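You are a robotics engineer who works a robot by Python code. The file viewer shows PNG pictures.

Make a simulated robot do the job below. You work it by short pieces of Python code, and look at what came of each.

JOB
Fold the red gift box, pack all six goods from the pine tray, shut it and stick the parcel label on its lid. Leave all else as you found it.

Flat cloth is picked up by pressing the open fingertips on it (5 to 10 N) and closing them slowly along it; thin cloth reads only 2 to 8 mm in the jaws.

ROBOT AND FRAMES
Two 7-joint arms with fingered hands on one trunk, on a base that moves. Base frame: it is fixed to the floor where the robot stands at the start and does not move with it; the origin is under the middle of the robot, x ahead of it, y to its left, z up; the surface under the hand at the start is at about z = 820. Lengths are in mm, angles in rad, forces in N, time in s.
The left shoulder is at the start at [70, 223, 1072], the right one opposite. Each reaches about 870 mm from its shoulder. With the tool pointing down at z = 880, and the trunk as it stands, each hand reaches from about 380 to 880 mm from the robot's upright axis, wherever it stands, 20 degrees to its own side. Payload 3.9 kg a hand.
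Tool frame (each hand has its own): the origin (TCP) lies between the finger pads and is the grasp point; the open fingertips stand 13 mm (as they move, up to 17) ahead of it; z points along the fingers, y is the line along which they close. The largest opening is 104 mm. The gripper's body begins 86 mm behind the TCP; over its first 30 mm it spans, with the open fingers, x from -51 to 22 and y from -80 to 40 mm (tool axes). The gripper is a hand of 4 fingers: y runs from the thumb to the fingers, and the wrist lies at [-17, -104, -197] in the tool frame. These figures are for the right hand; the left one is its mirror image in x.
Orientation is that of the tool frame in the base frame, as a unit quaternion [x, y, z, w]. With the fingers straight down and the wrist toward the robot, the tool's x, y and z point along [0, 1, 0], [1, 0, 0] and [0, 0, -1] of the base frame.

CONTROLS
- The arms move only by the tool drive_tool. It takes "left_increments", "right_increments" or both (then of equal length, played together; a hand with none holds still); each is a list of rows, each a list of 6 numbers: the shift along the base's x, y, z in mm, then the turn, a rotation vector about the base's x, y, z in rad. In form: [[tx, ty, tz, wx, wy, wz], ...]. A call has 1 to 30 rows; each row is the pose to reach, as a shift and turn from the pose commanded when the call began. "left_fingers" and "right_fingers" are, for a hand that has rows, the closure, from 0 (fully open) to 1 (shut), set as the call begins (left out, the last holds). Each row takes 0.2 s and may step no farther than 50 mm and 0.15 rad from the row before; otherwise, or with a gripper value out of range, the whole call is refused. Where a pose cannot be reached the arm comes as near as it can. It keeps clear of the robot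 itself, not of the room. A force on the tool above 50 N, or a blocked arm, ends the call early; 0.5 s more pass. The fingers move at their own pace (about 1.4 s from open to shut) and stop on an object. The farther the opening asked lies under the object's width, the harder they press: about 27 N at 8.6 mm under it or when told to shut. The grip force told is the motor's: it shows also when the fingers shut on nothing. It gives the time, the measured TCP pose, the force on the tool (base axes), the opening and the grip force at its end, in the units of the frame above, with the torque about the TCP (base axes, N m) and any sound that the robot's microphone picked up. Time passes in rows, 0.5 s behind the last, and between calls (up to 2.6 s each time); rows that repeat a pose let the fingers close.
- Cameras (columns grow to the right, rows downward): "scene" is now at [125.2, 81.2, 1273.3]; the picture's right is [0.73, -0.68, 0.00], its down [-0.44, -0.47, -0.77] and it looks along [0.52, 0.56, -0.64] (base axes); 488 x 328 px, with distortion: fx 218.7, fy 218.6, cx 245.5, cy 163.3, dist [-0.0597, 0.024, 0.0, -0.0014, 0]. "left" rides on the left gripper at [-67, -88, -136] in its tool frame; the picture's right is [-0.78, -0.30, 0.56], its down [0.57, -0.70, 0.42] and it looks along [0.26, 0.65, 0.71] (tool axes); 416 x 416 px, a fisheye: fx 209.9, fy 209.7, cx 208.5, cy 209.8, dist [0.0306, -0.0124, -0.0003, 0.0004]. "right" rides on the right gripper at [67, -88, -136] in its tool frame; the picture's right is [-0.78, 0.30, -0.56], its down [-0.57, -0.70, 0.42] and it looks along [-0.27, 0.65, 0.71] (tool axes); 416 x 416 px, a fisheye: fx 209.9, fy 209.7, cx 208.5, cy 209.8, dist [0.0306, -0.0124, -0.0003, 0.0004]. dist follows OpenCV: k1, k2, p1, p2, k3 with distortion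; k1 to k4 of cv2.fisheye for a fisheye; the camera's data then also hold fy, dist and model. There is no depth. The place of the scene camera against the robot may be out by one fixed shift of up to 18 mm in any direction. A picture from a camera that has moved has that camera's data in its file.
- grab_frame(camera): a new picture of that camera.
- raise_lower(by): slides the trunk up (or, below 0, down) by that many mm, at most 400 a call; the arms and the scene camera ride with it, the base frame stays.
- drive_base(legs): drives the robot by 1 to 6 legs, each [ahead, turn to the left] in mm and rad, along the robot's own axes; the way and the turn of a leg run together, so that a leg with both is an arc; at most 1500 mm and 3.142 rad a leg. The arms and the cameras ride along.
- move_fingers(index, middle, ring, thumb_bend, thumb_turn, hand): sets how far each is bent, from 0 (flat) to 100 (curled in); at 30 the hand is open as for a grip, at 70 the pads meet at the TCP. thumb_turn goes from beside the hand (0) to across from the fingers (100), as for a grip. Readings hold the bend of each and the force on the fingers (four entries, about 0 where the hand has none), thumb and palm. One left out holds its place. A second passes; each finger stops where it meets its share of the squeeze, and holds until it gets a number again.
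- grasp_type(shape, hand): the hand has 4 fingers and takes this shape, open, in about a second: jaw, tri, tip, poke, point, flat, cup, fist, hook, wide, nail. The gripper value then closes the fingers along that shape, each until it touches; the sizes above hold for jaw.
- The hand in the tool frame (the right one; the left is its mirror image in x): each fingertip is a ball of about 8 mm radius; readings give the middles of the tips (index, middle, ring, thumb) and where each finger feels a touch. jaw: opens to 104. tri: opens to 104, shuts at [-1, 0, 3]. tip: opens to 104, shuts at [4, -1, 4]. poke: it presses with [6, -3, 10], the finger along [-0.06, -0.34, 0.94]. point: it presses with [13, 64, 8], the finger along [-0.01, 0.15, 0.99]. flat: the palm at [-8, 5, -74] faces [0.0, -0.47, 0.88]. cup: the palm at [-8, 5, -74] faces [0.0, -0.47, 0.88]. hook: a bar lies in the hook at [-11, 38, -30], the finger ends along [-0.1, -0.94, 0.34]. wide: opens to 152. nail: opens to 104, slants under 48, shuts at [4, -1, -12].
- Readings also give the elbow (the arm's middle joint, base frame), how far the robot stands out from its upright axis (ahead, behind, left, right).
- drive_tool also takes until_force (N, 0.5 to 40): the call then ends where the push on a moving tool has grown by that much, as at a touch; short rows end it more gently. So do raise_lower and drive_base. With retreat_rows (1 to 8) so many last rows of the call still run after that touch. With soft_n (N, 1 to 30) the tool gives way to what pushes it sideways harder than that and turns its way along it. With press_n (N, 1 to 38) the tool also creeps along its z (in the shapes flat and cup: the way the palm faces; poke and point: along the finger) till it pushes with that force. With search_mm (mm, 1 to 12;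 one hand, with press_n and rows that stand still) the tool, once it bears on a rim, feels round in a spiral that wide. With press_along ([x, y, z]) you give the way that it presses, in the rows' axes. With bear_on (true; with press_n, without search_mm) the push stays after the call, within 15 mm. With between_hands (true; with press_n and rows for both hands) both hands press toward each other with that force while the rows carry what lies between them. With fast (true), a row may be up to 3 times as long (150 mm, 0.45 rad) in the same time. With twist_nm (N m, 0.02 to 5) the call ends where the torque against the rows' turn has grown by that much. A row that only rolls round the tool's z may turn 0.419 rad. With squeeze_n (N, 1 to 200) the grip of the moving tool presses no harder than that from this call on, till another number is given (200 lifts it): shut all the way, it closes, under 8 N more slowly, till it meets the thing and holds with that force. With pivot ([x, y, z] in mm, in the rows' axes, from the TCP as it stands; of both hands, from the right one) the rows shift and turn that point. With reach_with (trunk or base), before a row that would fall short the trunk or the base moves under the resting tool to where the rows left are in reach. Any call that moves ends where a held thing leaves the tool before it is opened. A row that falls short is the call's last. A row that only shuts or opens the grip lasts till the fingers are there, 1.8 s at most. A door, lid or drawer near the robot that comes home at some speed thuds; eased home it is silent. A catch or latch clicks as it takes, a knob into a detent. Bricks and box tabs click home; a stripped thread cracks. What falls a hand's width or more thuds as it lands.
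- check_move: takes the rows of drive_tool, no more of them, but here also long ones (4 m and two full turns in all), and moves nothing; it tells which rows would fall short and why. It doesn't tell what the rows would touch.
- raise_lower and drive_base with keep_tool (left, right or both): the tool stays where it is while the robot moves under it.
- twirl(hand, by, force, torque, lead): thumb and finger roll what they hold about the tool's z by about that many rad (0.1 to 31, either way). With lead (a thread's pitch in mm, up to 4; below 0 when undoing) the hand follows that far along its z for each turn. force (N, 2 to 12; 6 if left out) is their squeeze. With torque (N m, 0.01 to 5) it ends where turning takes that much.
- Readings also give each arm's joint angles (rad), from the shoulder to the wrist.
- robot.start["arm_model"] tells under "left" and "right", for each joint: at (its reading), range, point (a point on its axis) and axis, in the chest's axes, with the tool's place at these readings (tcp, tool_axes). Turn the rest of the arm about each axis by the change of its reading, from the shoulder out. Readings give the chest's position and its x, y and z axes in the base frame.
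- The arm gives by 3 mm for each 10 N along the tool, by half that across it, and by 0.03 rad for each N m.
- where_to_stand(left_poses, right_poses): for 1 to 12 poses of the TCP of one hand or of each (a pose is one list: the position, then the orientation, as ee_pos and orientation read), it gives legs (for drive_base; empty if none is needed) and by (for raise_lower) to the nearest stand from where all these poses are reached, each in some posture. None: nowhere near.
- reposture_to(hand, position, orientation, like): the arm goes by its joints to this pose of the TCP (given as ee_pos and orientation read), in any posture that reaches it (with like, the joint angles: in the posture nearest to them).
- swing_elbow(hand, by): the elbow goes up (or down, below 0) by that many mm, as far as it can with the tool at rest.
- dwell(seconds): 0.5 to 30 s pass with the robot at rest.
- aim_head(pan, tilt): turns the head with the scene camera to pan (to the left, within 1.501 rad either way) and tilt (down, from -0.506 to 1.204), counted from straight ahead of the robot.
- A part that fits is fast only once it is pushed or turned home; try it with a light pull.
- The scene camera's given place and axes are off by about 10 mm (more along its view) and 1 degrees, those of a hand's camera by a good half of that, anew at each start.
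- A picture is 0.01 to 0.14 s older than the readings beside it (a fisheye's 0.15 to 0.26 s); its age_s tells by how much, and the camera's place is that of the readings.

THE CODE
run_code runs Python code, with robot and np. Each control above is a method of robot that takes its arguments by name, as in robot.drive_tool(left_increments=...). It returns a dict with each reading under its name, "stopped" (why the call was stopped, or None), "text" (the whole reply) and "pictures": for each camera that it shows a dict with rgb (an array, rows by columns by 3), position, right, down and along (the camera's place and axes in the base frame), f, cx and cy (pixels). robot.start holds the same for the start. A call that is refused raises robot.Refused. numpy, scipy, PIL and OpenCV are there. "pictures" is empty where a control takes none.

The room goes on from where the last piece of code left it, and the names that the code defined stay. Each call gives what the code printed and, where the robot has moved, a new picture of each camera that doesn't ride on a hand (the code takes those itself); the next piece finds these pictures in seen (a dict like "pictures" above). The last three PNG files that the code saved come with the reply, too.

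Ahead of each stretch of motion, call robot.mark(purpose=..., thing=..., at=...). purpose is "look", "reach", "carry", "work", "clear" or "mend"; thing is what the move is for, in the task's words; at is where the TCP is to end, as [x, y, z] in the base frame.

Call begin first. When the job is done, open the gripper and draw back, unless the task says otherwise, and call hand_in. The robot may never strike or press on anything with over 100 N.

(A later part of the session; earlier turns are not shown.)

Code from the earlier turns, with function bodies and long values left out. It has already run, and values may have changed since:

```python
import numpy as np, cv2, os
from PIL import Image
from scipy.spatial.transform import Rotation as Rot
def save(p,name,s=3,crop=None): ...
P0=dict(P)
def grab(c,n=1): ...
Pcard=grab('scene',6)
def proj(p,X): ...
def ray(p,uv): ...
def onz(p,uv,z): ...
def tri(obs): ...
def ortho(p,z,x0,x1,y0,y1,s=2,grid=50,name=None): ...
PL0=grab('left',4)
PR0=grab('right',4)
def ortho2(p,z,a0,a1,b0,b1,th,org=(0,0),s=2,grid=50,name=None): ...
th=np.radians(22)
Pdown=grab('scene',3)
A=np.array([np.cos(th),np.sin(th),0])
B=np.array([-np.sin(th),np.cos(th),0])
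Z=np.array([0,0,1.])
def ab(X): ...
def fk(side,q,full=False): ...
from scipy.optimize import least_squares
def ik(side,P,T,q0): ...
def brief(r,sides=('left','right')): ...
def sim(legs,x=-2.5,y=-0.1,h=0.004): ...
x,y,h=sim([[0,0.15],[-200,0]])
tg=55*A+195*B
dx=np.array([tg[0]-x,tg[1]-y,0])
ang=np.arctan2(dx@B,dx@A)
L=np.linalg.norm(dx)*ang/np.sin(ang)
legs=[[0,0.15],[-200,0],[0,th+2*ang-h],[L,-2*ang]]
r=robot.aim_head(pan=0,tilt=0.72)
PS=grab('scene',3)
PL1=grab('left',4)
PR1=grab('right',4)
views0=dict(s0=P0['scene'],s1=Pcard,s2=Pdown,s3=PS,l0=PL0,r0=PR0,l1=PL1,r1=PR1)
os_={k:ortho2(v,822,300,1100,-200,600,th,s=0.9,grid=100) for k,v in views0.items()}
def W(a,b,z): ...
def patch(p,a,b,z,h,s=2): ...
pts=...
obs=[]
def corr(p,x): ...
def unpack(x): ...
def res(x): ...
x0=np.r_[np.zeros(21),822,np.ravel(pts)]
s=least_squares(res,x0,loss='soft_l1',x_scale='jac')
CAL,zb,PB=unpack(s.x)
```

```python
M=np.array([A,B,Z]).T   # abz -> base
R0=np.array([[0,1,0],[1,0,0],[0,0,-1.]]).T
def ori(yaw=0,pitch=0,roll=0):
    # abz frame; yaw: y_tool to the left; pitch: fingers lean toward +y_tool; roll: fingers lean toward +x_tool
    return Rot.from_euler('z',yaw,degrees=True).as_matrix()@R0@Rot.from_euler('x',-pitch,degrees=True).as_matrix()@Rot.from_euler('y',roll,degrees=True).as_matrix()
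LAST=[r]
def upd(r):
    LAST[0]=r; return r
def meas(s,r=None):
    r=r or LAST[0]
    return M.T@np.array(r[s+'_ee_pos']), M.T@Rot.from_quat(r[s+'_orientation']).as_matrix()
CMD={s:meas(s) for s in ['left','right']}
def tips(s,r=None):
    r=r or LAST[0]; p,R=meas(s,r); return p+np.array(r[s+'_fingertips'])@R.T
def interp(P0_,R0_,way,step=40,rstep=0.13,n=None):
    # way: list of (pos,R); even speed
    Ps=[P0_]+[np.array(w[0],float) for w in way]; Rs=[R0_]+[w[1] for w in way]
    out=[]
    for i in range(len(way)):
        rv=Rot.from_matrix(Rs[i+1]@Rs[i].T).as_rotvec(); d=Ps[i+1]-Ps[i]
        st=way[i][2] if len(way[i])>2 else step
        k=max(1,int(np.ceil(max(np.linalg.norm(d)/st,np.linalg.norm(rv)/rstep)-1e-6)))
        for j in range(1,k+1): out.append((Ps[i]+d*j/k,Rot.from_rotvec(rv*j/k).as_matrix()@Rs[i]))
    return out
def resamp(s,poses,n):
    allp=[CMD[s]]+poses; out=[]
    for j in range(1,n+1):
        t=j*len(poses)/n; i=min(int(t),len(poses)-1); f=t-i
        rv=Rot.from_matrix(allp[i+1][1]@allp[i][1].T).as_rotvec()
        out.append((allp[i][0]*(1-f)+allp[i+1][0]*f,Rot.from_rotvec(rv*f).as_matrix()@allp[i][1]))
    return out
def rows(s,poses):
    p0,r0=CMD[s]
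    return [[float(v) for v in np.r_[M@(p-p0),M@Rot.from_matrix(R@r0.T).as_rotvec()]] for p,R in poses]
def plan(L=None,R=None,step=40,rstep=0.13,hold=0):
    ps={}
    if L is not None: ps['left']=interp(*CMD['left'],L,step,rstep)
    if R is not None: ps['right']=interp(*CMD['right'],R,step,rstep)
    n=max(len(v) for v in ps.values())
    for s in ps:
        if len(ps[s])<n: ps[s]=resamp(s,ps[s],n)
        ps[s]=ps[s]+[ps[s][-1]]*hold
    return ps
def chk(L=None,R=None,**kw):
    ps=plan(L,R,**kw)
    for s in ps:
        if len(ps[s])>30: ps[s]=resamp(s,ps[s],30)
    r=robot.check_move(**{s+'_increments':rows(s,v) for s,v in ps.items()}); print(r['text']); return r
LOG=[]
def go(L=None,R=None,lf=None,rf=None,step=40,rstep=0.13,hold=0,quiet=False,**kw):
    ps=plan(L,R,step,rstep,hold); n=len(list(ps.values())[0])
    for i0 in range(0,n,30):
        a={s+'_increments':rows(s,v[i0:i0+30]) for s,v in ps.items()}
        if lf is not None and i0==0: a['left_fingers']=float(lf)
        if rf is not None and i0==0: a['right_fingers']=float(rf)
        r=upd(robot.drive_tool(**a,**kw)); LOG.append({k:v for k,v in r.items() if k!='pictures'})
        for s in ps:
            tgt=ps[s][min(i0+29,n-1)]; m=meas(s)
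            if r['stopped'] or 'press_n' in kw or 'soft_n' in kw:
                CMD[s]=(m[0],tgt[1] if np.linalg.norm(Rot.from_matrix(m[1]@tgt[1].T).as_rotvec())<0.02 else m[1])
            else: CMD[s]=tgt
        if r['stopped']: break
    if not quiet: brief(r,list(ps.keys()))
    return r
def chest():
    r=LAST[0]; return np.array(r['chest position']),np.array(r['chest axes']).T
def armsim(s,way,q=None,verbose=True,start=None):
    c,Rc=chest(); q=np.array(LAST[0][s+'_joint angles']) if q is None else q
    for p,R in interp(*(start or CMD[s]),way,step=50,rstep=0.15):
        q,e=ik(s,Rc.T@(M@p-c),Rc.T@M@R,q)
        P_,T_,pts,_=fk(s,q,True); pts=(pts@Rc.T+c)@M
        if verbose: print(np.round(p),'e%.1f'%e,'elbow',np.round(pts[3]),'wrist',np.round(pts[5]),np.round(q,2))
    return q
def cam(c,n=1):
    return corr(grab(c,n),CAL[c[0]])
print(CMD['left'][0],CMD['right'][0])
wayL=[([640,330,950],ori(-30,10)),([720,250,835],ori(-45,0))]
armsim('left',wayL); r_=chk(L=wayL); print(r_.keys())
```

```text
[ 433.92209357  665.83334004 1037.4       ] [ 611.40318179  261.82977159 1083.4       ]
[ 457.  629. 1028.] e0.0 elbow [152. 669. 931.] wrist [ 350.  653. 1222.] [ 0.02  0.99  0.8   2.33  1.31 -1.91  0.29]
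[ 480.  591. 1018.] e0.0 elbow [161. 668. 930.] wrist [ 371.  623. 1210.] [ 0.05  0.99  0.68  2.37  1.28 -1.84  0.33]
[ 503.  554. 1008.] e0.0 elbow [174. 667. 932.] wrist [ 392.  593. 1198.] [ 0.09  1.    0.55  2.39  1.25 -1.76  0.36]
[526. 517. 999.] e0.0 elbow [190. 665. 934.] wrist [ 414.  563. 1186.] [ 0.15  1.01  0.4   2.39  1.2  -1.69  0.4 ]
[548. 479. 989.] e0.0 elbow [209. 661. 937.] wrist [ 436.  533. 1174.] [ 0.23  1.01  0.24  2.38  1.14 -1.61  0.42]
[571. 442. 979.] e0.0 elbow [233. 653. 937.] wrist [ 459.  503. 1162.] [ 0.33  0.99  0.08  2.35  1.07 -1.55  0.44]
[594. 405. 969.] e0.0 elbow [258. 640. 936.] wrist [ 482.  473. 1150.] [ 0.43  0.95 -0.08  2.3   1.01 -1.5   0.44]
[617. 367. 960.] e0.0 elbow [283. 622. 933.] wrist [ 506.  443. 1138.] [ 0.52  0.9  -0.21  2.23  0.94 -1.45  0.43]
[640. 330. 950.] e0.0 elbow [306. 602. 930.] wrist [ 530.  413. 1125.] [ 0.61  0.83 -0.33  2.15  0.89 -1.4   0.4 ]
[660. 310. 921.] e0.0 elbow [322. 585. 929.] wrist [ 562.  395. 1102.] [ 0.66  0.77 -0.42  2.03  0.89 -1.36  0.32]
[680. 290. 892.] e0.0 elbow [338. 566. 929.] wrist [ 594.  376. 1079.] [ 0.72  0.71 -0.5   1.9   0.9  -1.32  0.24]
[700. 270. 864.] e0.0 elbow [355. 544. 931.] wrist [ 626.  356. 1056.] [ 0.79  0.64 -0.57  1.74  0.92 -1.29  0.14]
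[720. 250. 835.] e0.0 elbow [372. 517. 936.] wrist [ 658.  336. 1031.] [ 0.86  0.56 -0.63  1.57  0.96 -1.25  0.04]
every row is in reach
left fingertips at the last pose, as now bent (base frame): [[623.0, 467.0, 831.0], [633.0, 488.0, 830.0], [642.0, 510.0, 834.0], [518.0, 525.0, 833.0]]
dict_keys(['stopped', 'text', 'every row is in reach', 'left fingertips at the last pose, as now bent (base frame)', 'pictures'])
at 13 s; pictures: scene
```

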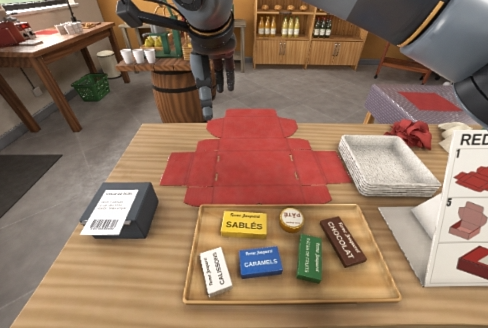

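```python
V={k:corr(v,CAL[k[0]]) for k,v in views0.items()}
def px(x,y,s): return np.array([(x+0.5)/s-0.5,(y+0.5)/s-0.5])
lab={'far-left':[('s3',316,569,3),('l1',755,413,2.5),('l0',489,1095,3)],
'far-right':[('s3',415,568,3),('l1',841,350,2.5),('l0',567,1013,3)],
'near-right':[('s3',357,707,3),('l1',971,462,2.5),('l0',705,1187,3)],
'near-left':[('s3',239,704,3),('l1',875,542,2.5),('s0',399,484,3)],
'printer far right top':[('s3',452,547,3),('l1',836,319,2.5),('r1',97,618,2.5)],
'printer far left top':[('s3',307,547,3),('l1',711,411,2.5),('l0',456,1076,3)],
'tray far left':[('s3',600,615,3),('l1',957,316,2.5),('r1',234,770,2.5),('l0',779,836,3)],
'tray far right':[('s3',1074,615,3),('r1',646,932,2.5),('l0',1103,352,3),('r0',311,853,3)],
'basket near left':[('s3',1072,560,3),('r0',365,775,3),('l0',1066,272,3)]}
for k,o in lab.items():
    X,e=tri([(V[n],px(x,y,s)) for n,x,y,s in o]); print(k,ab(X),e)
o1=ortho2(V['r1'],824,530,880,100,460,th,s=3.2,grid=10,name='a.png')
```

```text
far-left [540.5 518.5 900.5] [array([-0.2,  0.5]), array([0.3, 0.1]), array([-0.7, -0.5])]
far-right [542.5 442.6 898.7] [array([-0.1,  0.6]), array([-0.2, -0.5]), array([-0.3, -0.1])]
near-right [427.6 441.4 896.4] [array([-0.3, -0.1]), array([-0.1, -0. ]), array([ 0.5, -0.1])]
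near-left [429.9 516.5 894.2] [array([2. , 0.2]), array([-0.8, -0.7]), array([-1.3, -0.2])]
printer far right top [569.2 423.2 895.4] [array([-0.1,  0.2]), array([-0.6, -0.3]), array([0.2, 0.7])]
printer far left top [566.2 538.4 897.4] [array([0.2, 0.6]), array([0.2, 0. ]), array([-1. , -0.3])]
tray far left [545.8 307.5 836.5] [array([0.5, 0.5]), array([-0.1, -0.7]), array([-0.2, -0.5]), array([-0.3,  0.8])]
tray far right [542.3 -90.8 834.6] [array([-0.2,  0.3]), array([-0.1,  0.4]), array([-1. , -0.4]), array([0.3, 0.4])]
basket near left [ 577.8 -104.6  875.8] [array([ 6. , -2.6]), array([-3.6,  3.6]), array([-3.3,  4. ])]
at 13 s; pictures: a.png
```

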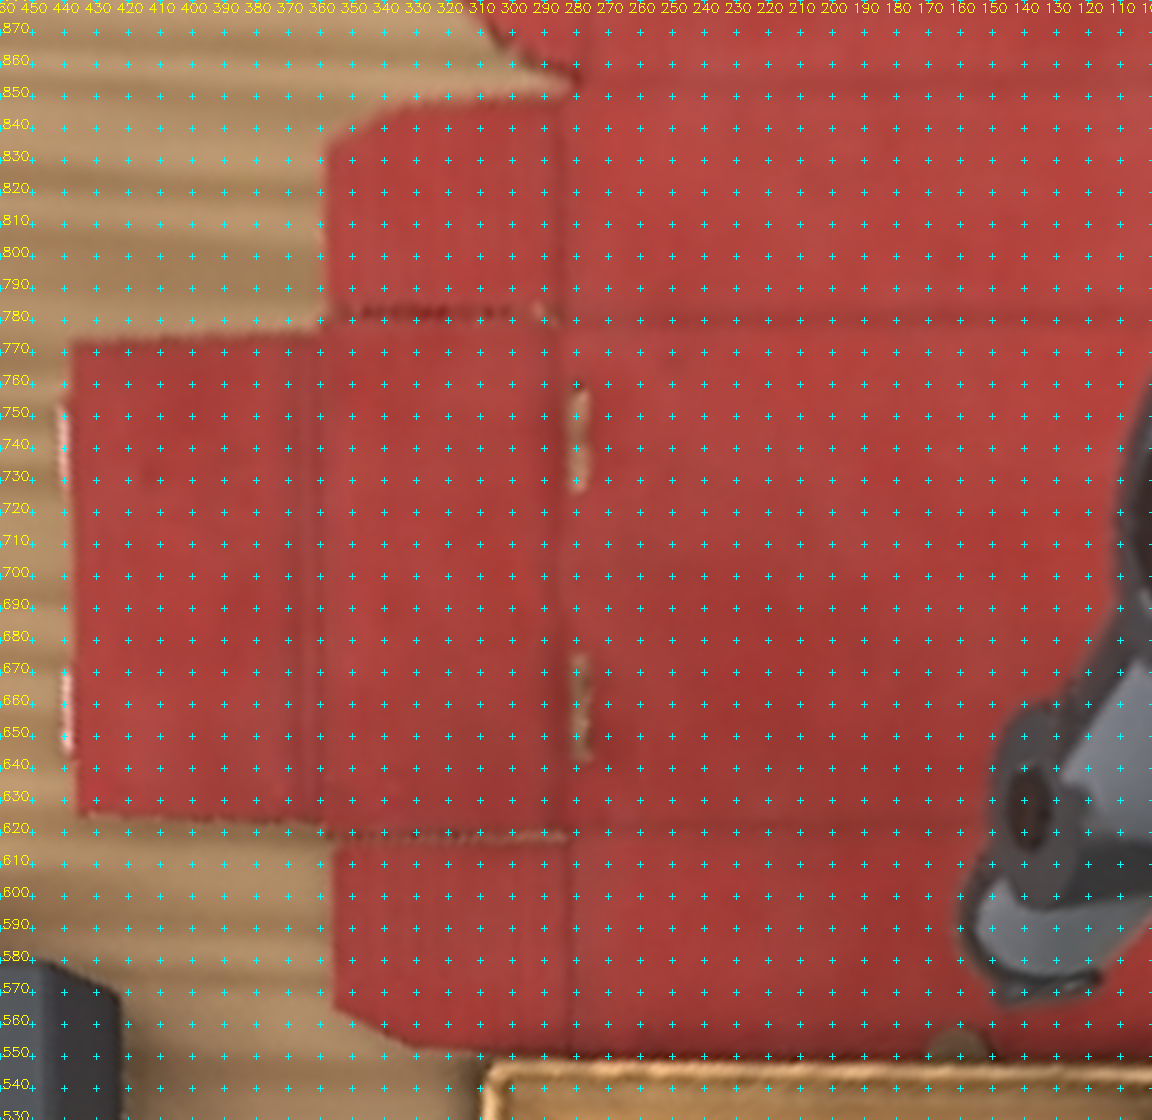

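```python
robot.mark(purpose='reach',thing='red gift box blank',at=list(np.round(W(692,225,870))))
r=upd(robot.swing_elbow(hand='left',by=170)); print(ab(r['left_elbow']),r['left_joint angles'],ab(r['left_ee_pos']))
wayL=[([620,380,980],ori(-50,5)),([692,235,870],ori(-80,0))]
wayR=[([590,110,930],ori(0,0))]
armsim('left',wayL); armsim('right',wayR); chk(L=wayL,R=wayR);
```

```text
[   1.2  684.3 1104. ] [-1.08, 1.332, 1.456, 2.251, 1.719, -1.279, 0.265] [ 434.   665.6 1037.4]
[ 461.  625. 1029.] e0.0 elbow [  24.  690. 1114.] wrist [ 357.  657. 1225.] [-1.06  1.42  1.41  2.26  1.75 -1.2   0.25]
[ 487.  584. 1021.] e0.0 elbow [  51.  695. 1129.] wrist [ 386.  630. 1215.] [-1.05  1.53  1.36  2.26  1.78 -1.12  0.22]
[ 514.  543. 1013.] e0.0 elbow [  82.  696. 1146.] wrist [ 417.  602. 1205.] [-1.05  1.65  1.32  2.24  1.81 -1.02  0.18]
[ 540.  503. 1005.] e0.0 elbow [ 118.  692. 1166.] wrist [ 449.  574. 1196.] [-1.05  1.8   1.29  2.19  1.86 -0.92  0.12]
[567. 462. 996.] e0.0 elbow [ 158.  680. 1185.] wrist [ 483.  545. 1186.] [-1.07  1.95  1.27  2.12  1.94 -0.83  0.03]
[593. 421. 988.] e0.0 elbow [ 199.  663. 1200.] wrist [ 518.  515. 1176.] [-1.12  2.12  1.29  2.01  2.03 -0.76 -0.09]
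[620. 380. 980.] e0.0 elbow [ 241.  637. 1211.] wrist [ 555.  484. 1167.] [-1.13  2.29  1.29  1.88  2.17 -0.72 -0.25]
[638. 344. 952.] e0.0 elbow [ 281.  603. 1218.] wrist [ 589.  451. 1142.] [-1.13  2.48  1.23  1.74  2.34 -0.69 -0.46]
[656. 308. 925.] e28.4 elbow [ 294.  588. 1219.] wrist [ 592.  429. 1121.] [-1.13  2.55  1.2   1.73  2.42 -0.64 -0.6 ]
[674. 271. 898.] e73.9 elbow [ 294.  588. 1219.] wrist [ 578.  416. 1105.] [-1.13  2.55  1.19  1.8   2.42 -0.58 -0.69]
[692. 235. 870.] e121.0 elbow [ 295.  588. 1219.] wrist [ 567.  405. 1094.] [-1.13  2.55  1.18  1.85  2.42 -0.54 -0.78]
[ 607.  231. 1053.] e0.0 elbow [ 403. -108. 1193.] wrist [ 503.  215. 1249.] [ 1.78  0.77 -1.14  1.55 -1.85  1.55 -2.  ]
[ 603.  201. 1022.] e0.0 elbow [ 395. -140. 1180.] wrist [ 498.  185. 1219.] [ 1.7   0.87 -1.16  1.67 -1.87  1.51 -1.98]
[599. 171. 991.] e0.0 elbow [ 383. -169. 1167.] wrist [ 494.  154. 1188.] [ 1.63  0.97 -1.17  1.78 -1.89  1.45 -1.97]
[594. 140. 961.] e0.0 elbow [ 368. -197. 1155.] wrist [ 490.  124. 1157.] [ 1.56  1.07 -1.19  1.87 -1.92  1.39 -1.97]
[590. 110. 930.] e0.0 elbow [ 350. -221. 1145.] wrist [ 486.   93. 1127.] [ 1.49  1.16 -1.21  1.95 -1.96  1.32 -1.97]
every row is in reach
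left fingertips at the last pose, as now bent (base frame): [[574.0, 420.0, 866.0], [594.0, 432.0, 865.0], [614.0, 445.0, 869.0], [521.0, 528.0, 868.0]]
right fingertips at the last pose, as now bent (base frame): [[557.0, 356.0, 927.0], [566.0, 335.0, 926.0], [575.0, 313.0, 930.0], [451.0, 301.0, 929.0]]
at 15 s; pictures: scene
```

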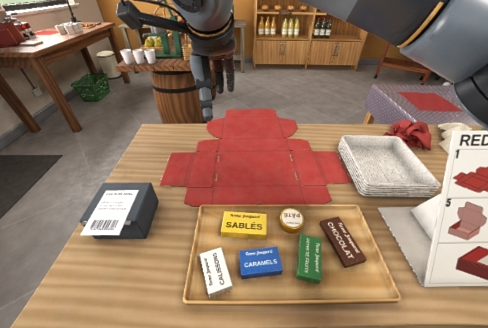

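```python
def ikw(s,p,R,q):
    c,Rc=chest(); q=np.array(q,float)
    for i in range(3): q,e=ik(s,Rc.T@(M@np.array(p,float)-c),Rc.T@M@R,q)
    return q,e
def fkw(s,q):
    c,Rc=chest(); P_,T_,pts,_=fk(s,q,True)
    return M.T@(Rc@P_+c),M.T@Rc@T_,(pts@Rc.T+c)@M
pL=np.array([650,340,980.]); RL=ori(-65,0)
qL,e=ikw('left',pL,RL,[1.45,1.15,-1.25,1.8,1.2,-1.2,0.3]); print(np.round(qL,2),e,np.round(fkw('left',qL)[2][[3,5]]))
q0=np.array(LAST[0]['left_joint angles'])
for f in np.linspace(0,1,9):
    p,R_,pts=fkw('left',q0*(1-f)+qL*f); print(np.round(p),np.round(R_[:,2],2),np.round(pts[3]),np.round(pts[5]))
armsim('left',[([692,235,835],ori(-80,0))],q=qL,start=(pL,RL));
```

```text
[ 1.25  1.24 -0.9   1.79  1.87 -1.17 -0.31] 4.2216012937092986e-13 [[ 332.  632. 1111.]
 [ 621.  442. 1177.]]
[ 433.  665. 1037.] [-0. -0. -1.] [1.000e+00 6.830e+02 1.104e+03] [ 329.  683. 1233.]
[ 462.  648. 1008.] [ 0.03 -0.13 -0.99] [  29.  693. 1062.] [ 355.  701. 1197.]
[499. 614. 985.] [ 0.03 -0.24 -0.97] [  69.  698. 1030.] [ 395.  700. 1163.]
[537. 567. 970.] [ 0.01 -0.3  -0.95] [ 117.  699. 1009.] [ 444.  680. 1139.]
[571. 511. 963.] [-0.02 -0.33 -0.94] [ 169.  694. 1002.] [ 495.  642. 1127.]
[599. 453. 962.] [-0.05 -0.31 -0.95] [ 221.  684. 1011.] [ 542.  593. 1126.]
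[619. 401. 965.] [-0.06 -0.24 -0.97] [ 268.  670. 1033.] [ 579.  538. 1136.]
[635. 362. 970.] [-0.05 -0.13 -0.99] [ 306.  652. 1067.] [ 605.  486. 1154.]
[650. 340. 980.] [-0.  0. -1.] [ 332.  632. 1111.] [ 621.  442. 1177.]
[660. 314. 944.] e0.0 elbow [ 351.  616. 1094.] wrist [ 638.  417. 1140.] [ 1.23  1.14 -0.95  1.74  1.83 -1.13 -0.37]
[671. 288. 908.] e0.0 elbow [ 369.  595. 1077.] wrist [ 656.  392. 1104.] [ 1.22  1.03 -0.99  1.66  1.79 -1.11 -0.44]
[682. 261. 871.] e0.0 elbow [ 385.  571. 1059.] wrist [ 673.  367. 1068.] [ 1.21  0.91 -1.03  1.56  1.77 -1.09 -0.52]
[692. 235. 835.] e0.0 elbow [ 400.  541. 1042.] wrist [ 690.  341. 1032.] [ 1.21  0.78 -1.06  1.43  1.76 -1.08 -0.63]
at 15 s; pictures: none, as the robot has not moved
```

```python
def quat(R): return [float(v) for v in Rot.from_matrix(M@R).as_quat()]
def mk(purpose,thing,p): robot.mark(purpose=purpose,thing=thing,at=[float(round(v)) for v in M@np.array(p,float)])
mk('reach','front wall of the red gift box',[590,110,900])
r=upd(robot.grasp_type(shape='nail',hand='right')); print(r['right_fingertips'],r['right_bend'])
r=go(R=[([590,110,900],ori(0,0))],rf=0.6)
print(r['right_fingertips'],r['right_bend'],ab(r['right_elbow']))
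mk('reach','floor of the red gift box',pL)
r=upd(robot.reposture_to(hand='left',position=[float(v) for v in M@pL],orientation=quat(RL),like=[float(v) for v in qL])); CMD['left']=(pL,RL)
brief(r); print(r['left_joint angles'],ab(r['left_elbow']))
PL2=cam('left',3); PR2=cam('right',3); PS2=cam('scene',3); R2=r
save(PL2,'a.png',2.5); save(PR2,'b.png',2.5); save(PS2,'c.png',3)
```

```text
[[12.6, 57.9, 2.3], [-10.8, -3.3, -43.8], [-29.4, -7.8, -50.3], [0.5, -60.0, 1.7]] [32.0, 92.0, 92.0, 30.0, 98.0]
t 17.6 stopped None
right abz [590.9 111.8 900.8] F [-0.6  0.2  0.3] T [0.01, 0.0, -0.04] w 40.6 gf 0.0 ff [0.0, 0.0, 0.1, 0.1, 0.0, 0.1]
  > right joints allow a turn about the tool's z of: [5.411, -0.698]
[[9.7, 26.4, -11.7], [-10.9, -4.3, -45.7], [-29.5, -7.2, -54.2], [1.3, -29.9, -12.9]] [67.0, 93.0, 95.0, 42.0, 100.0] [ 352.2 -219.1 1136. ]
t 22.2 stopped None
left abz [650.6 339.5 979.8] F [-0.2 -0.  -0.3] T [-0.03, 0.0, 0.0] w 103.8 gf 0.1 ff [0.1, 0.0, 0.1, 0.0, 0.0, 0.1]
right abz [591.1 112.1 901. ] F [ 0.3 -0.1  0.1] T [-0.02, 0.0, -0.01] w 40.1 gf 0.0 ff [0.0, 0.0, 0.0, 0.0, 0.1, 0.0]
[1.274, 1.244, -0.934, 1.789, 1.885, -1.155, -0.312] [ 330.1  635.1 1113. ]
at 22 s; pictures: scene, a.png, b.png, c.png
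```

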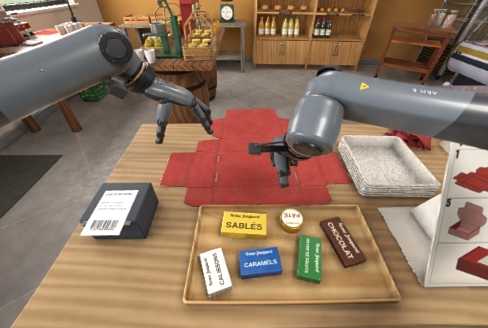

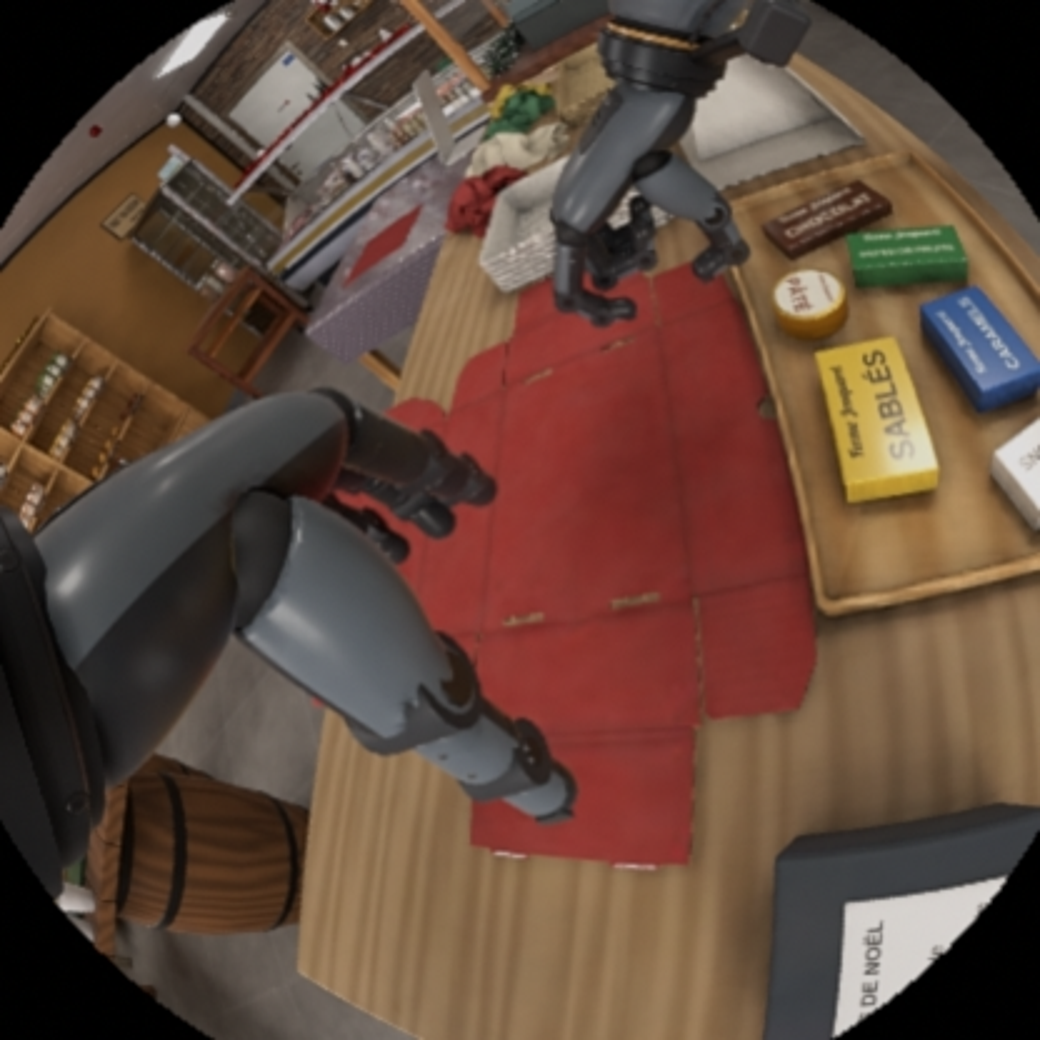

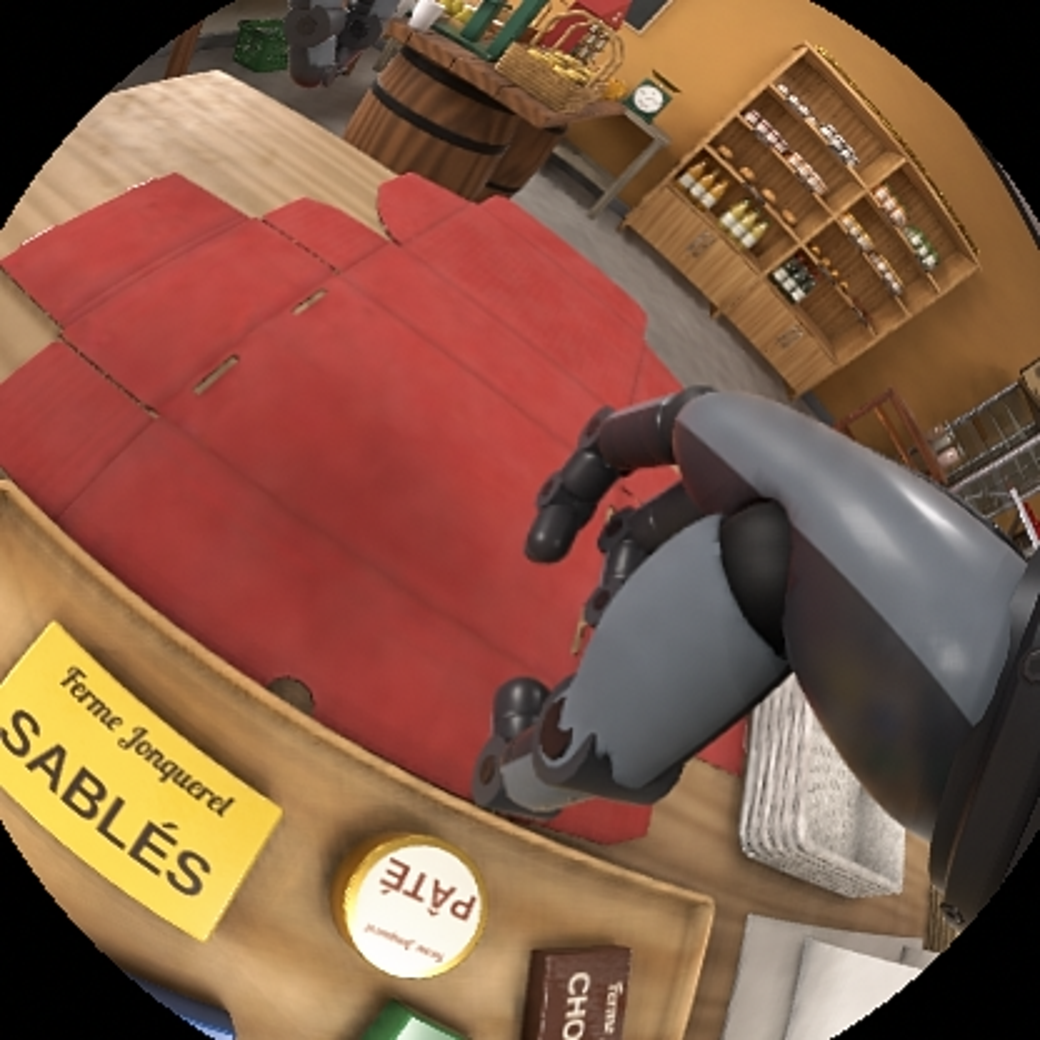

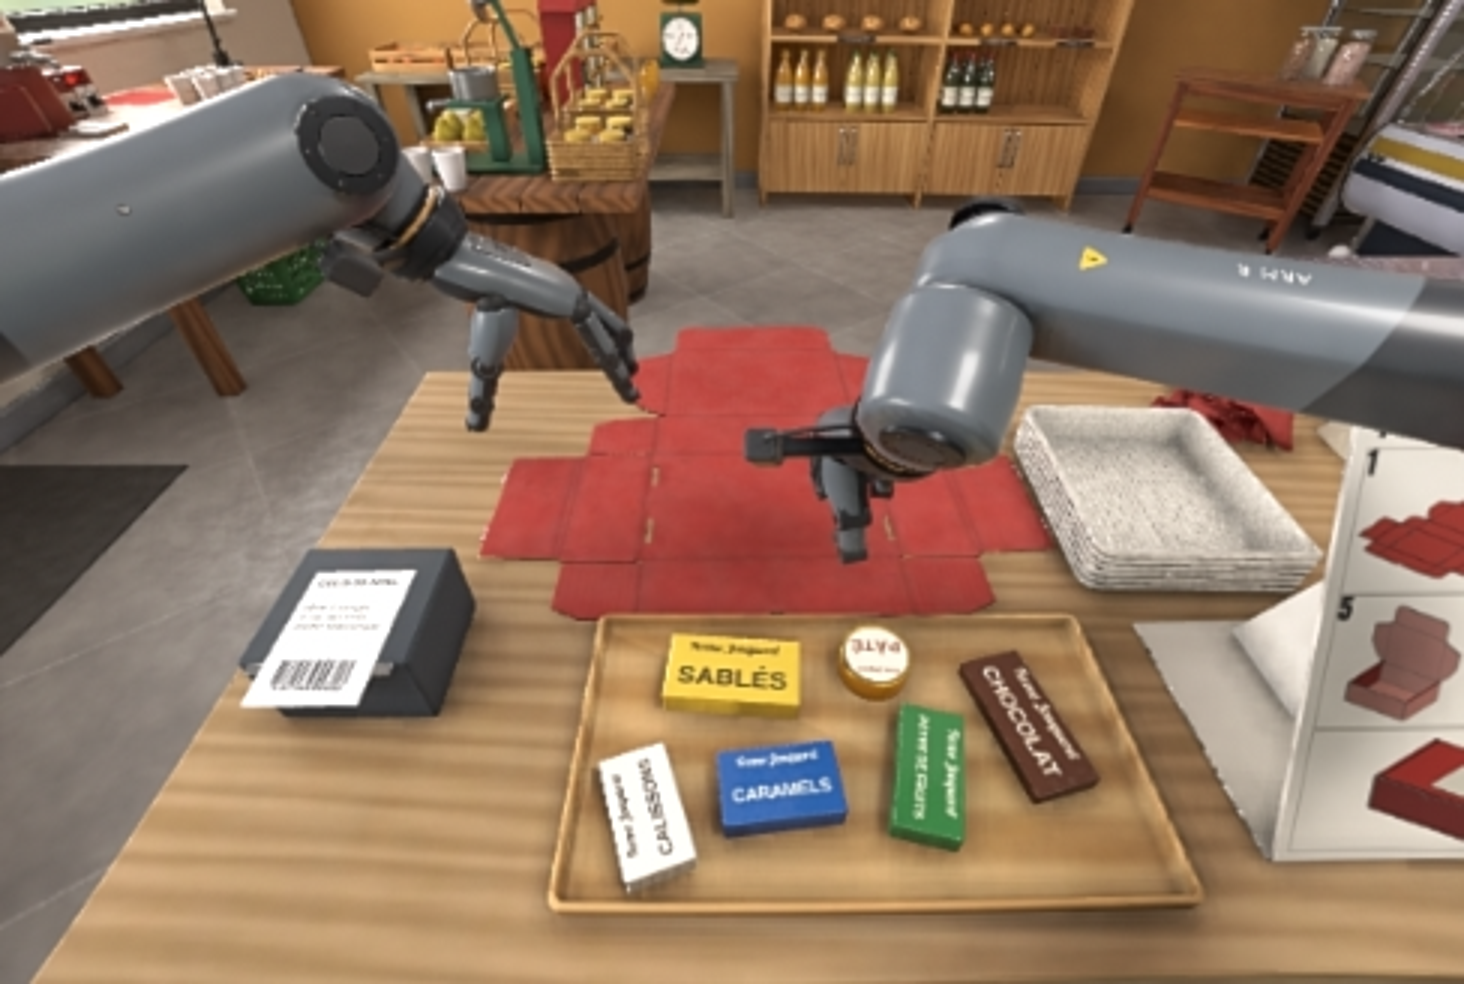

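```python
def planeview(p,org,ex,ey,x0,x1,y0,y1,s=6,grid=10,name=None,marks=None):
    # org,ex,ey in abz; picture right=ex, up=ey
    org=np.array(org,float);ex=np.array(ex,float);ey=np.array(ey,float)
    xs=x0+np.arange(int((x1-x0)*s))/s; ys=y1-np.arange(int((y1-y0)*s))/s
    yy,xx=np.meshgrid(ys,xs,indexing='ij')
    X=(org+xx[...,None]*ex+yy[...,None]*ey)@M.T
    uv=proj(p,X).astype(np.float32)
    o=cv2.remap(p['rgb'],uv[...,0],uv[...,1],cv2.INTER_CUBIC)
    if grid:
        for x in range(int(np.ceil(x0/grid))*grid,int(x1)+1,grid):
            for y in range(int(np.ceil(y0/grid))*grid,int(y1)+1,grid):
                cv2.drawMarker(o,(int((x-x0)*s),int((y1-y)*s)),(0,255,255),cv2.MARKER_CROSS,5,1)
            cv2.putText(o,str(x),(int((x-x0)*s)-12,12),0,0.4,(255,255,0),1)
        for y in range(int(np.ceil(y0/grid))*grid,int(y1)+1,grid):
            cv2.putText(o,str(y),(2,int((y1-y)*s)+4),0,0.4,(255,255,0),1)
    if marks is not None:
        for m in marks:
            m=np.array(m)-org; cv2.circle(o,(int((m@ex-x0)*s),int((y1-m@ey)*s)),int(8*s),(0,255,0),1)
    if name: Image.fromarray(o).save(name)
    return o
def look(p,target,fov=30,n=900,name=None,marks=None,lines=None,gamma=1.0,up=(0,0,1)):
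    # upright pinhole view from camera p toward target (abz)
    c=p['position']; z=M@np.array(target,float)-c; z/=np.linalg.norm(z); u=M@np.array(up,float)
    x=np.cross(z,u); x/=np.linalg.norm(x); y=np.cross(z,x); f=n/2/np.tan(np.radians(fov/2))
    jj,ii=np.meshgrid(np.arange(n)-n/2,np.arange(n)-n/2)
    X=c+100*(z+jj[...,None]/f*x+ii[...,None]/f*y)
    uv=proj(p,X).astype(np.float32)
    o=cv2.remap(p['rgb'],uv[...,0],uv[...,1],cv2.INTER_CUBIC)
    if gamma!=1: o=(255*(o/255.)**gamma).astype(np.uint8)
    def pp(m):
        d=M@np.array(m,float)-c; return (int(n/2+f*(d@x)/(d@z)),int(n/2+f*(d@y)/(d@z))),d@z
    for m in (marks if marks is not None else []):
        q,d=pp(m); cv2.circle(o,q,int(8*f/d),(0,255,0),1)
    for l in (lines or []):
        for i in range(len(l)-1): cv2.line(o,pp(l[i])[0],pp(l[i+1])[0],(0,255,255),1)
    if name: Image.fromarray(o).save(name)
    global LOOKV
    LOOKV=dict(position=c,right=x,down=y,along=z,f=f,fy=f,cx=n/2,cy=n/2,dist=np.zeros(5),model='radial',rgb=o)
    return o
look(PL2,meas('right')[0]+[0,0,40],34,1000,'a.png',marks=tips('right'),gamma=0.6)
look(PR2,meas('right')[0]+[0,0,10],50,1000,'b.png',marks=tips('right'),gamma=0.6,up=(1,0,0));
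look(PL2,meas('left')[0]+[0,0,10],70,1000,'c.png',marks=tips('left'),gamma=0.6,up=(1,0,0));
```

```text
at 22 s; pictures: a.png, b.png, c.png
```

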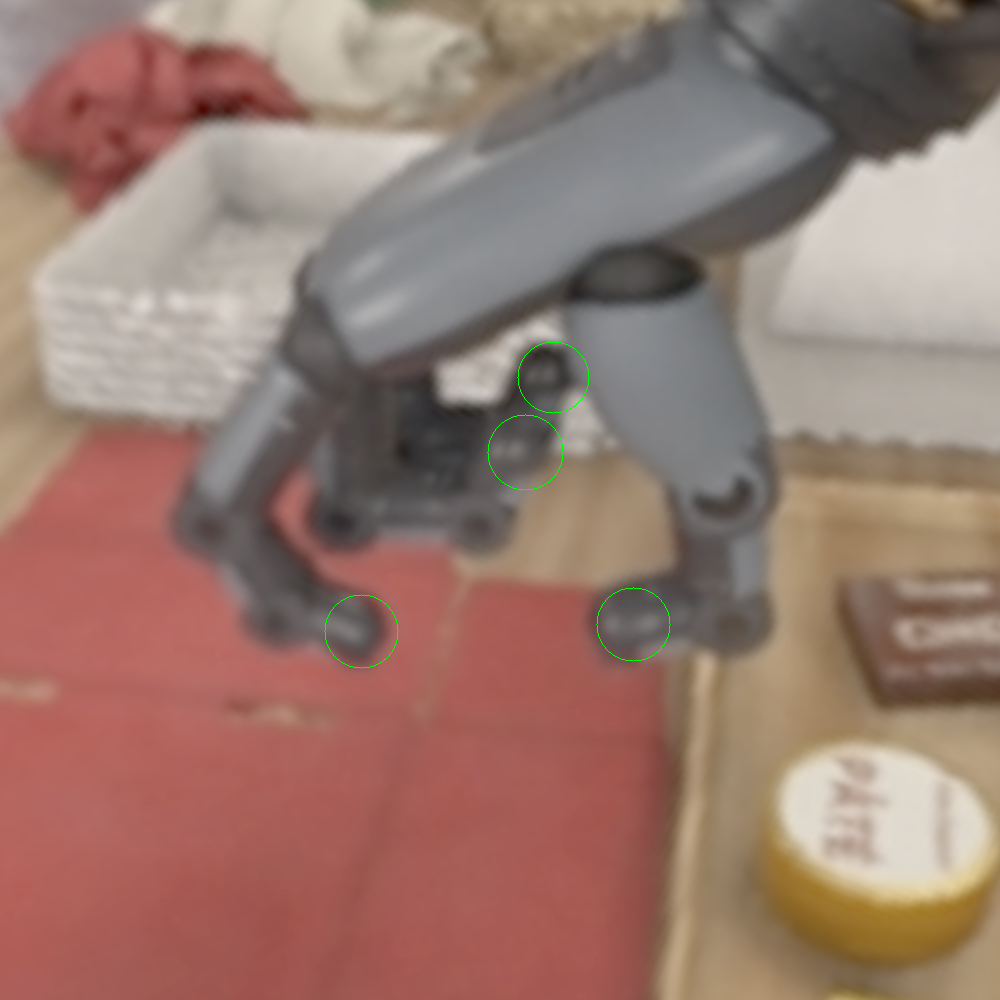

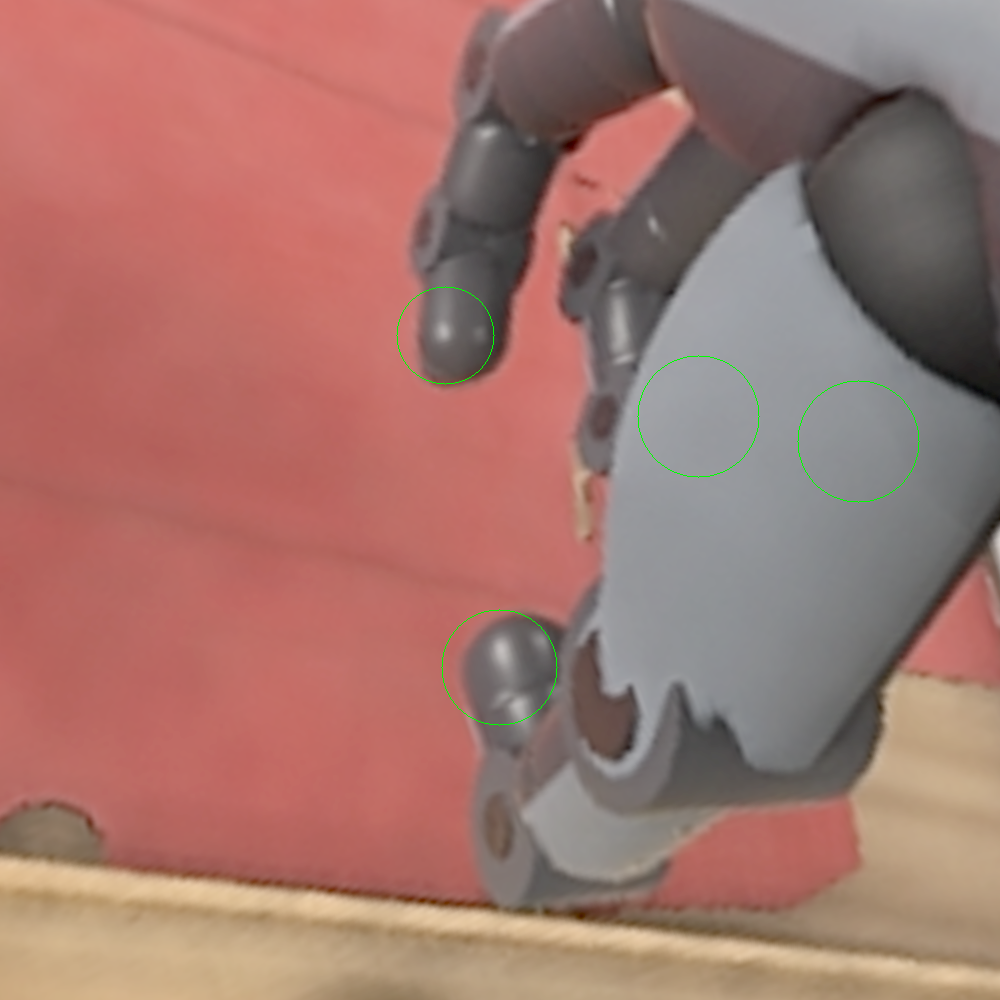

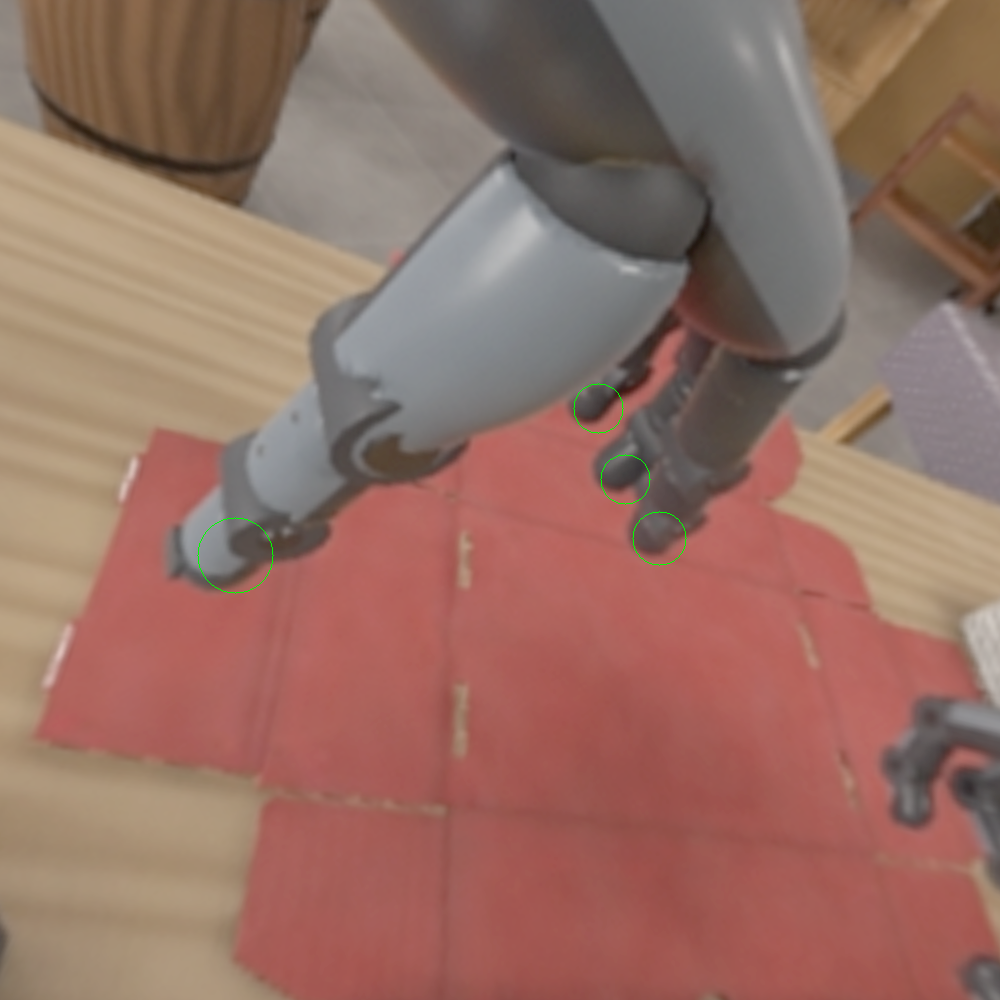

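```python
pR,RR=meas('right')
planeview(PL2,pR+RR@[3,0,0],RR[:,1],-RR[:,2],-80,90,-20,130,s=7,name='a.png');
def raw(p,c):  # undo the correction
    x=CAL[c]; R=np.array([p['right'],p['down'],p['along']]).T; R0_=R@Rot.from_rotvec(x[3:6]).as_matrix().T
    q=dict(p); q['position']=p['position']-R0_@x[:3]-(x[6]*A+x[7]*B+x[8]*Z if len(x)>6 else 0); q['right'],q['down'],q['along']=R0_.T; return q
views0['l2']=raw(PL2,'l'); views0['r2']=raw(PR2,'r')
obs=[o for o in obs if o[0] not in (14,16)]
V={k:corr(v,CAL[k[0]]) for k,v in views0.items()}
for i,(a,b) in enumerate(PB):
    if i in (14,16): continue
    row=[]
    t,_=patch(V['s3'],a,b,zb,18)
    for k in ['l2','r2']:
        f,o=patch(V[k],a,b,zb,28)
        m=cv2.matchTemplate(f,t,cv2.TM_CCOEFF_NORMED); j=np.unravel_index(m.argmax(),m.shape)
        if m.max()>(0.88 if i>3 else 0.6) and o.sum(-1).min()>30 and 0<j[0]<m.shape[0]-1 and 0<j[1]<m.shape[1]-1:
            da=10-j[0]/2; db=10-j[1]/2
            obs.append((i,k,proj(V[k],W(a+da,b+db,zb)))); row.append(f'{k}({da},{db})')
    print(i,row)
# fingertip centres seen in the enlarged views
FT=[]
look(PR2,meas('right')[0]+[0,0,10],50,1000,up=(1,0,0)); tr=tips('right')
for j,uv in [(0,(461,337)),(3,(516,663))]: FT.append(('r2',M@tr[j],proj(PR2,PR2['position']+100*ray(LOOKV,uv))))
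look(PL2,meas('right')[0]+[0,0,40],34,1000)
for j,uv in [(0,(350,624)),(3,(628,627))]: FT.append(('l2',M@tr[j],proj(PL2,PL2['position']+100*ray(LOOKV,uv))))
look(PL2,meas('left')[0]+[0,0,10],70,1000,up=(1,0,0)); tl=tips('left')
for j,uv in [(0,(655,534)),(1,(618,470)),(2,(593,399))]: FT.append(('l2',M@tl[j],proj(PL2,PL2['position']+100*ray(LOOKV,uv))))
ZPR=[822,3]
def res(x):
    c,z,P_=unpack(x); V={k:corr(v,c[k[0]]) for k,v in views0.items()}
    o=[(proj(V[k],W(*P_[i],z))-uv)/0.4 for i,k,uv in obs]+[(proj(V[k],X)-uv)/0.6 for k,X,uv in FT]
    pr=np.r_[c['s'][:3]/7,c['s'][3:6]/0.012,c['s'][6:]/6,c['l'][:3]/4,c['l'][3:]/0.007,c['r'][:3]/4,c['r'][3:]/0.007,(z-ZPR[0])/ZPR[1],(P_[[14,16]]-PB[[14,16]]).ravel()]
    return np.r_[np.ravel(o),pr]
s=least_squares(res,s.x,loss='soft_l1',x_scale='jac')
CAL,zb,PB=unpack(s.x); print({k:np.round(v,4).tolist() for k,v in CAL.items()},zb); print(np.round(PB[:6],1)); print(np.round(s.fun[-26-14:-26]*.6,1))
```

```text
0 ['l2(4.5,2.5)', 'r2(2.0,-1.5)']
1 ['l2(4.5,2.5)', 'r2(0.5,-1.5)']
2 ['l2(3.0,2.5)']
3 ['l2(2.5,2.5)']
4 ['l2(3.0,3.0)', 'r2(0.5,-0.5)']
5 ['l2(3.5,3.0)']
6 ['l2(3.5,2.0)']
7 ['r2(0.5,-2.5)']
8 ['r2(1.0,-0.5)']
9 ['l2(4.0,3.0)']
10 ['l2(3.5,3.0)']
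11 []
12 ['r2(3.0,3.0)']
13 ['l2(5.0,-2.0)']
15 ['r2(7.5,8.0)']
17 ['r2(2.0,-0.5)']
18 ['r2(1.5,-1.0)']
19 ['l2(2.5,3.0)']
20 ['l2(4.0,3.5)']
21 ['l2(4.0,5.0)']
{'s': [-1.9279, -1.1818, -1.7491, -0.0017, 0.0115, 0.0025, -2.0664, 5.2377, -1.4224], 'l': [8.4189, 2.5697, -0.5384, 0.003, -0.0001, -0.005], 'r': [0.023, 1.7044, 8.0885, 0.0069, 0.0075, 0.0065]} 820.9364441545551
[[745.9 277.4]
 [663.1 277.4]
 [747.6  42.6]
 [663.9  41.2]
 [775.8 436.1]
 [630.7 435.8]]
[-0.4 -1.6 -0.4  1.6  1.4  0.2  0.6 -0.9 -0.9  0.4  0.1 -0.4 -0.1  0.1]
at 22 s; pictures: a.png
```

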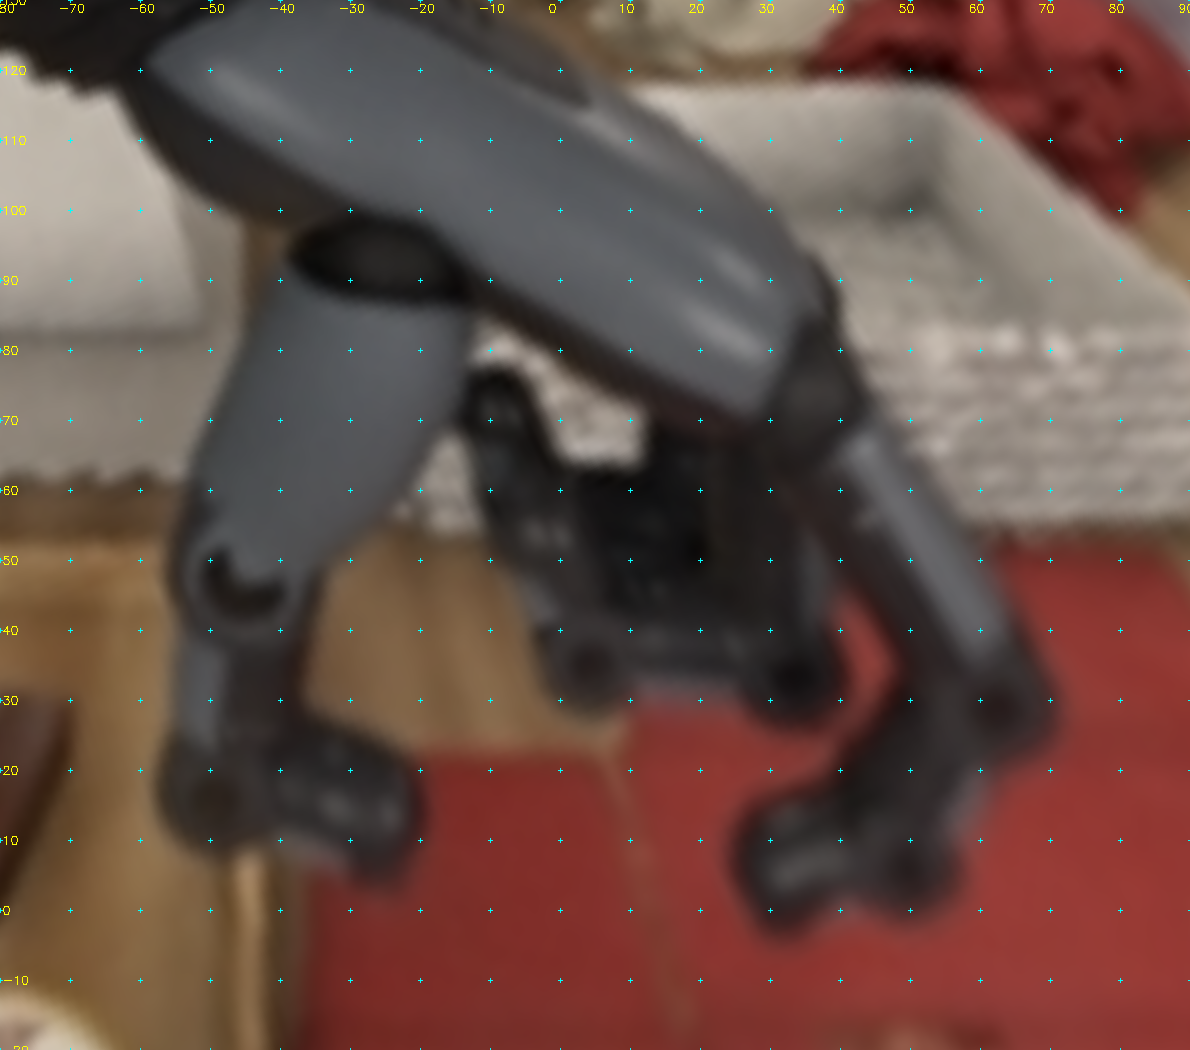

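```python
mk('reach','floor of the red gift box',[700,225,833])
r=go(L=[([690,245,885],ori(-78,1)),([700,225,843],ori(-80,1.5),25)],lf=0.3)
print(r['left_fingertips']); print(np.round(tips('left'),1))
r=go(L=[([700,225,826],ori(-80,1.5),3)],until_force=5)
print(r['left_fingertips']); print(np.round(tips('left'),1))
print(r['text'][-600:])
```

```text
t 24.0 stopped None
left abz [699.3 225.6 841.8] F [-0.  -0.6 -0.1] T [-0.02, -0.01, -0.01] w 71.6 gf 0.1 ff [0.0, 0.0, 0.0, 0.1, 0.1, 0.0]
  > left joints allow a turn about the tool's z of: [0.698, -1.92]
[[-10.5, 43.1, 4.1], [10.7, 44.1, 3.5], [32.9, 44.7, -0.8], [-0.4, -45.9, 3.5]]
[[696.5 181.2 838.9]
 [717.5 183.9 839.5]
 [739.5 187.3 843.7]
 [690.9 270.6 837. ]]
t 25.6 stopped stopped in row 6 (left hand): the force on the tool changed by as much as was asked; the commanded pose now lies on the row's line, as far along as the tool got
left abz [699.8 225.7 837. ] F [ 0.6 -0.3  1.8] T [0.1, 0.07, 0.01] w 74.3 gf 0.2 ff [0.0, 0.2, 0.0, 0.0, 1.9, 0.1]
  > left_touch: [-, -, -, [-3.8, -51.3, 12.5]]
  > left joints allow a turn about the tool's z of: [0.698, -1.92]
  > stopped in row 6 (left hand): the force on the tool changed by as much as was asked; the commanded pose now lies on the row's line, as far along as the tool got
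[[-10.5, 43.1, 4.1], [10.7, 44.1, 3.5], [32.9, 44.7, -0.8], [-0.4, -45.9, 3.5]]
[[697.1 181.3 834.1]
 [718.1 184.1 834.6]
 [740.1 187.5 838.8]
 [691.3 270.7 832.3]]
: [1.457, 1.145, -1.244, 1.953, -2.014, 1.283, -1.941]
right_elbow: [411.3, -68.8, 1129.4]
left joints allow a turn about the tool's z of: [0.698, -1.92]
trunk travel left (down, up): [-524.0, 416.0]
robot x, y, heading: [-25.8, 199.4, 0.379]
stands out: [703.0, 235.0, 414.0, 478.0]
chest position: [-22.7, 200.0, 1071.3]
chest axes: [[0.9295, 0.3688, 0.0003], [-0.3688, 0.9295, 0.0], [-0.0003, -0.0001, 1.0]]
head pan, tilt: [0.0, 0.721]
stopped in row 6 (left hand): the force on the tool changed by as much as was asked; the commanded pose now lies on the row's line, as far along as the tool got
at 26 s; pictures: scene
```

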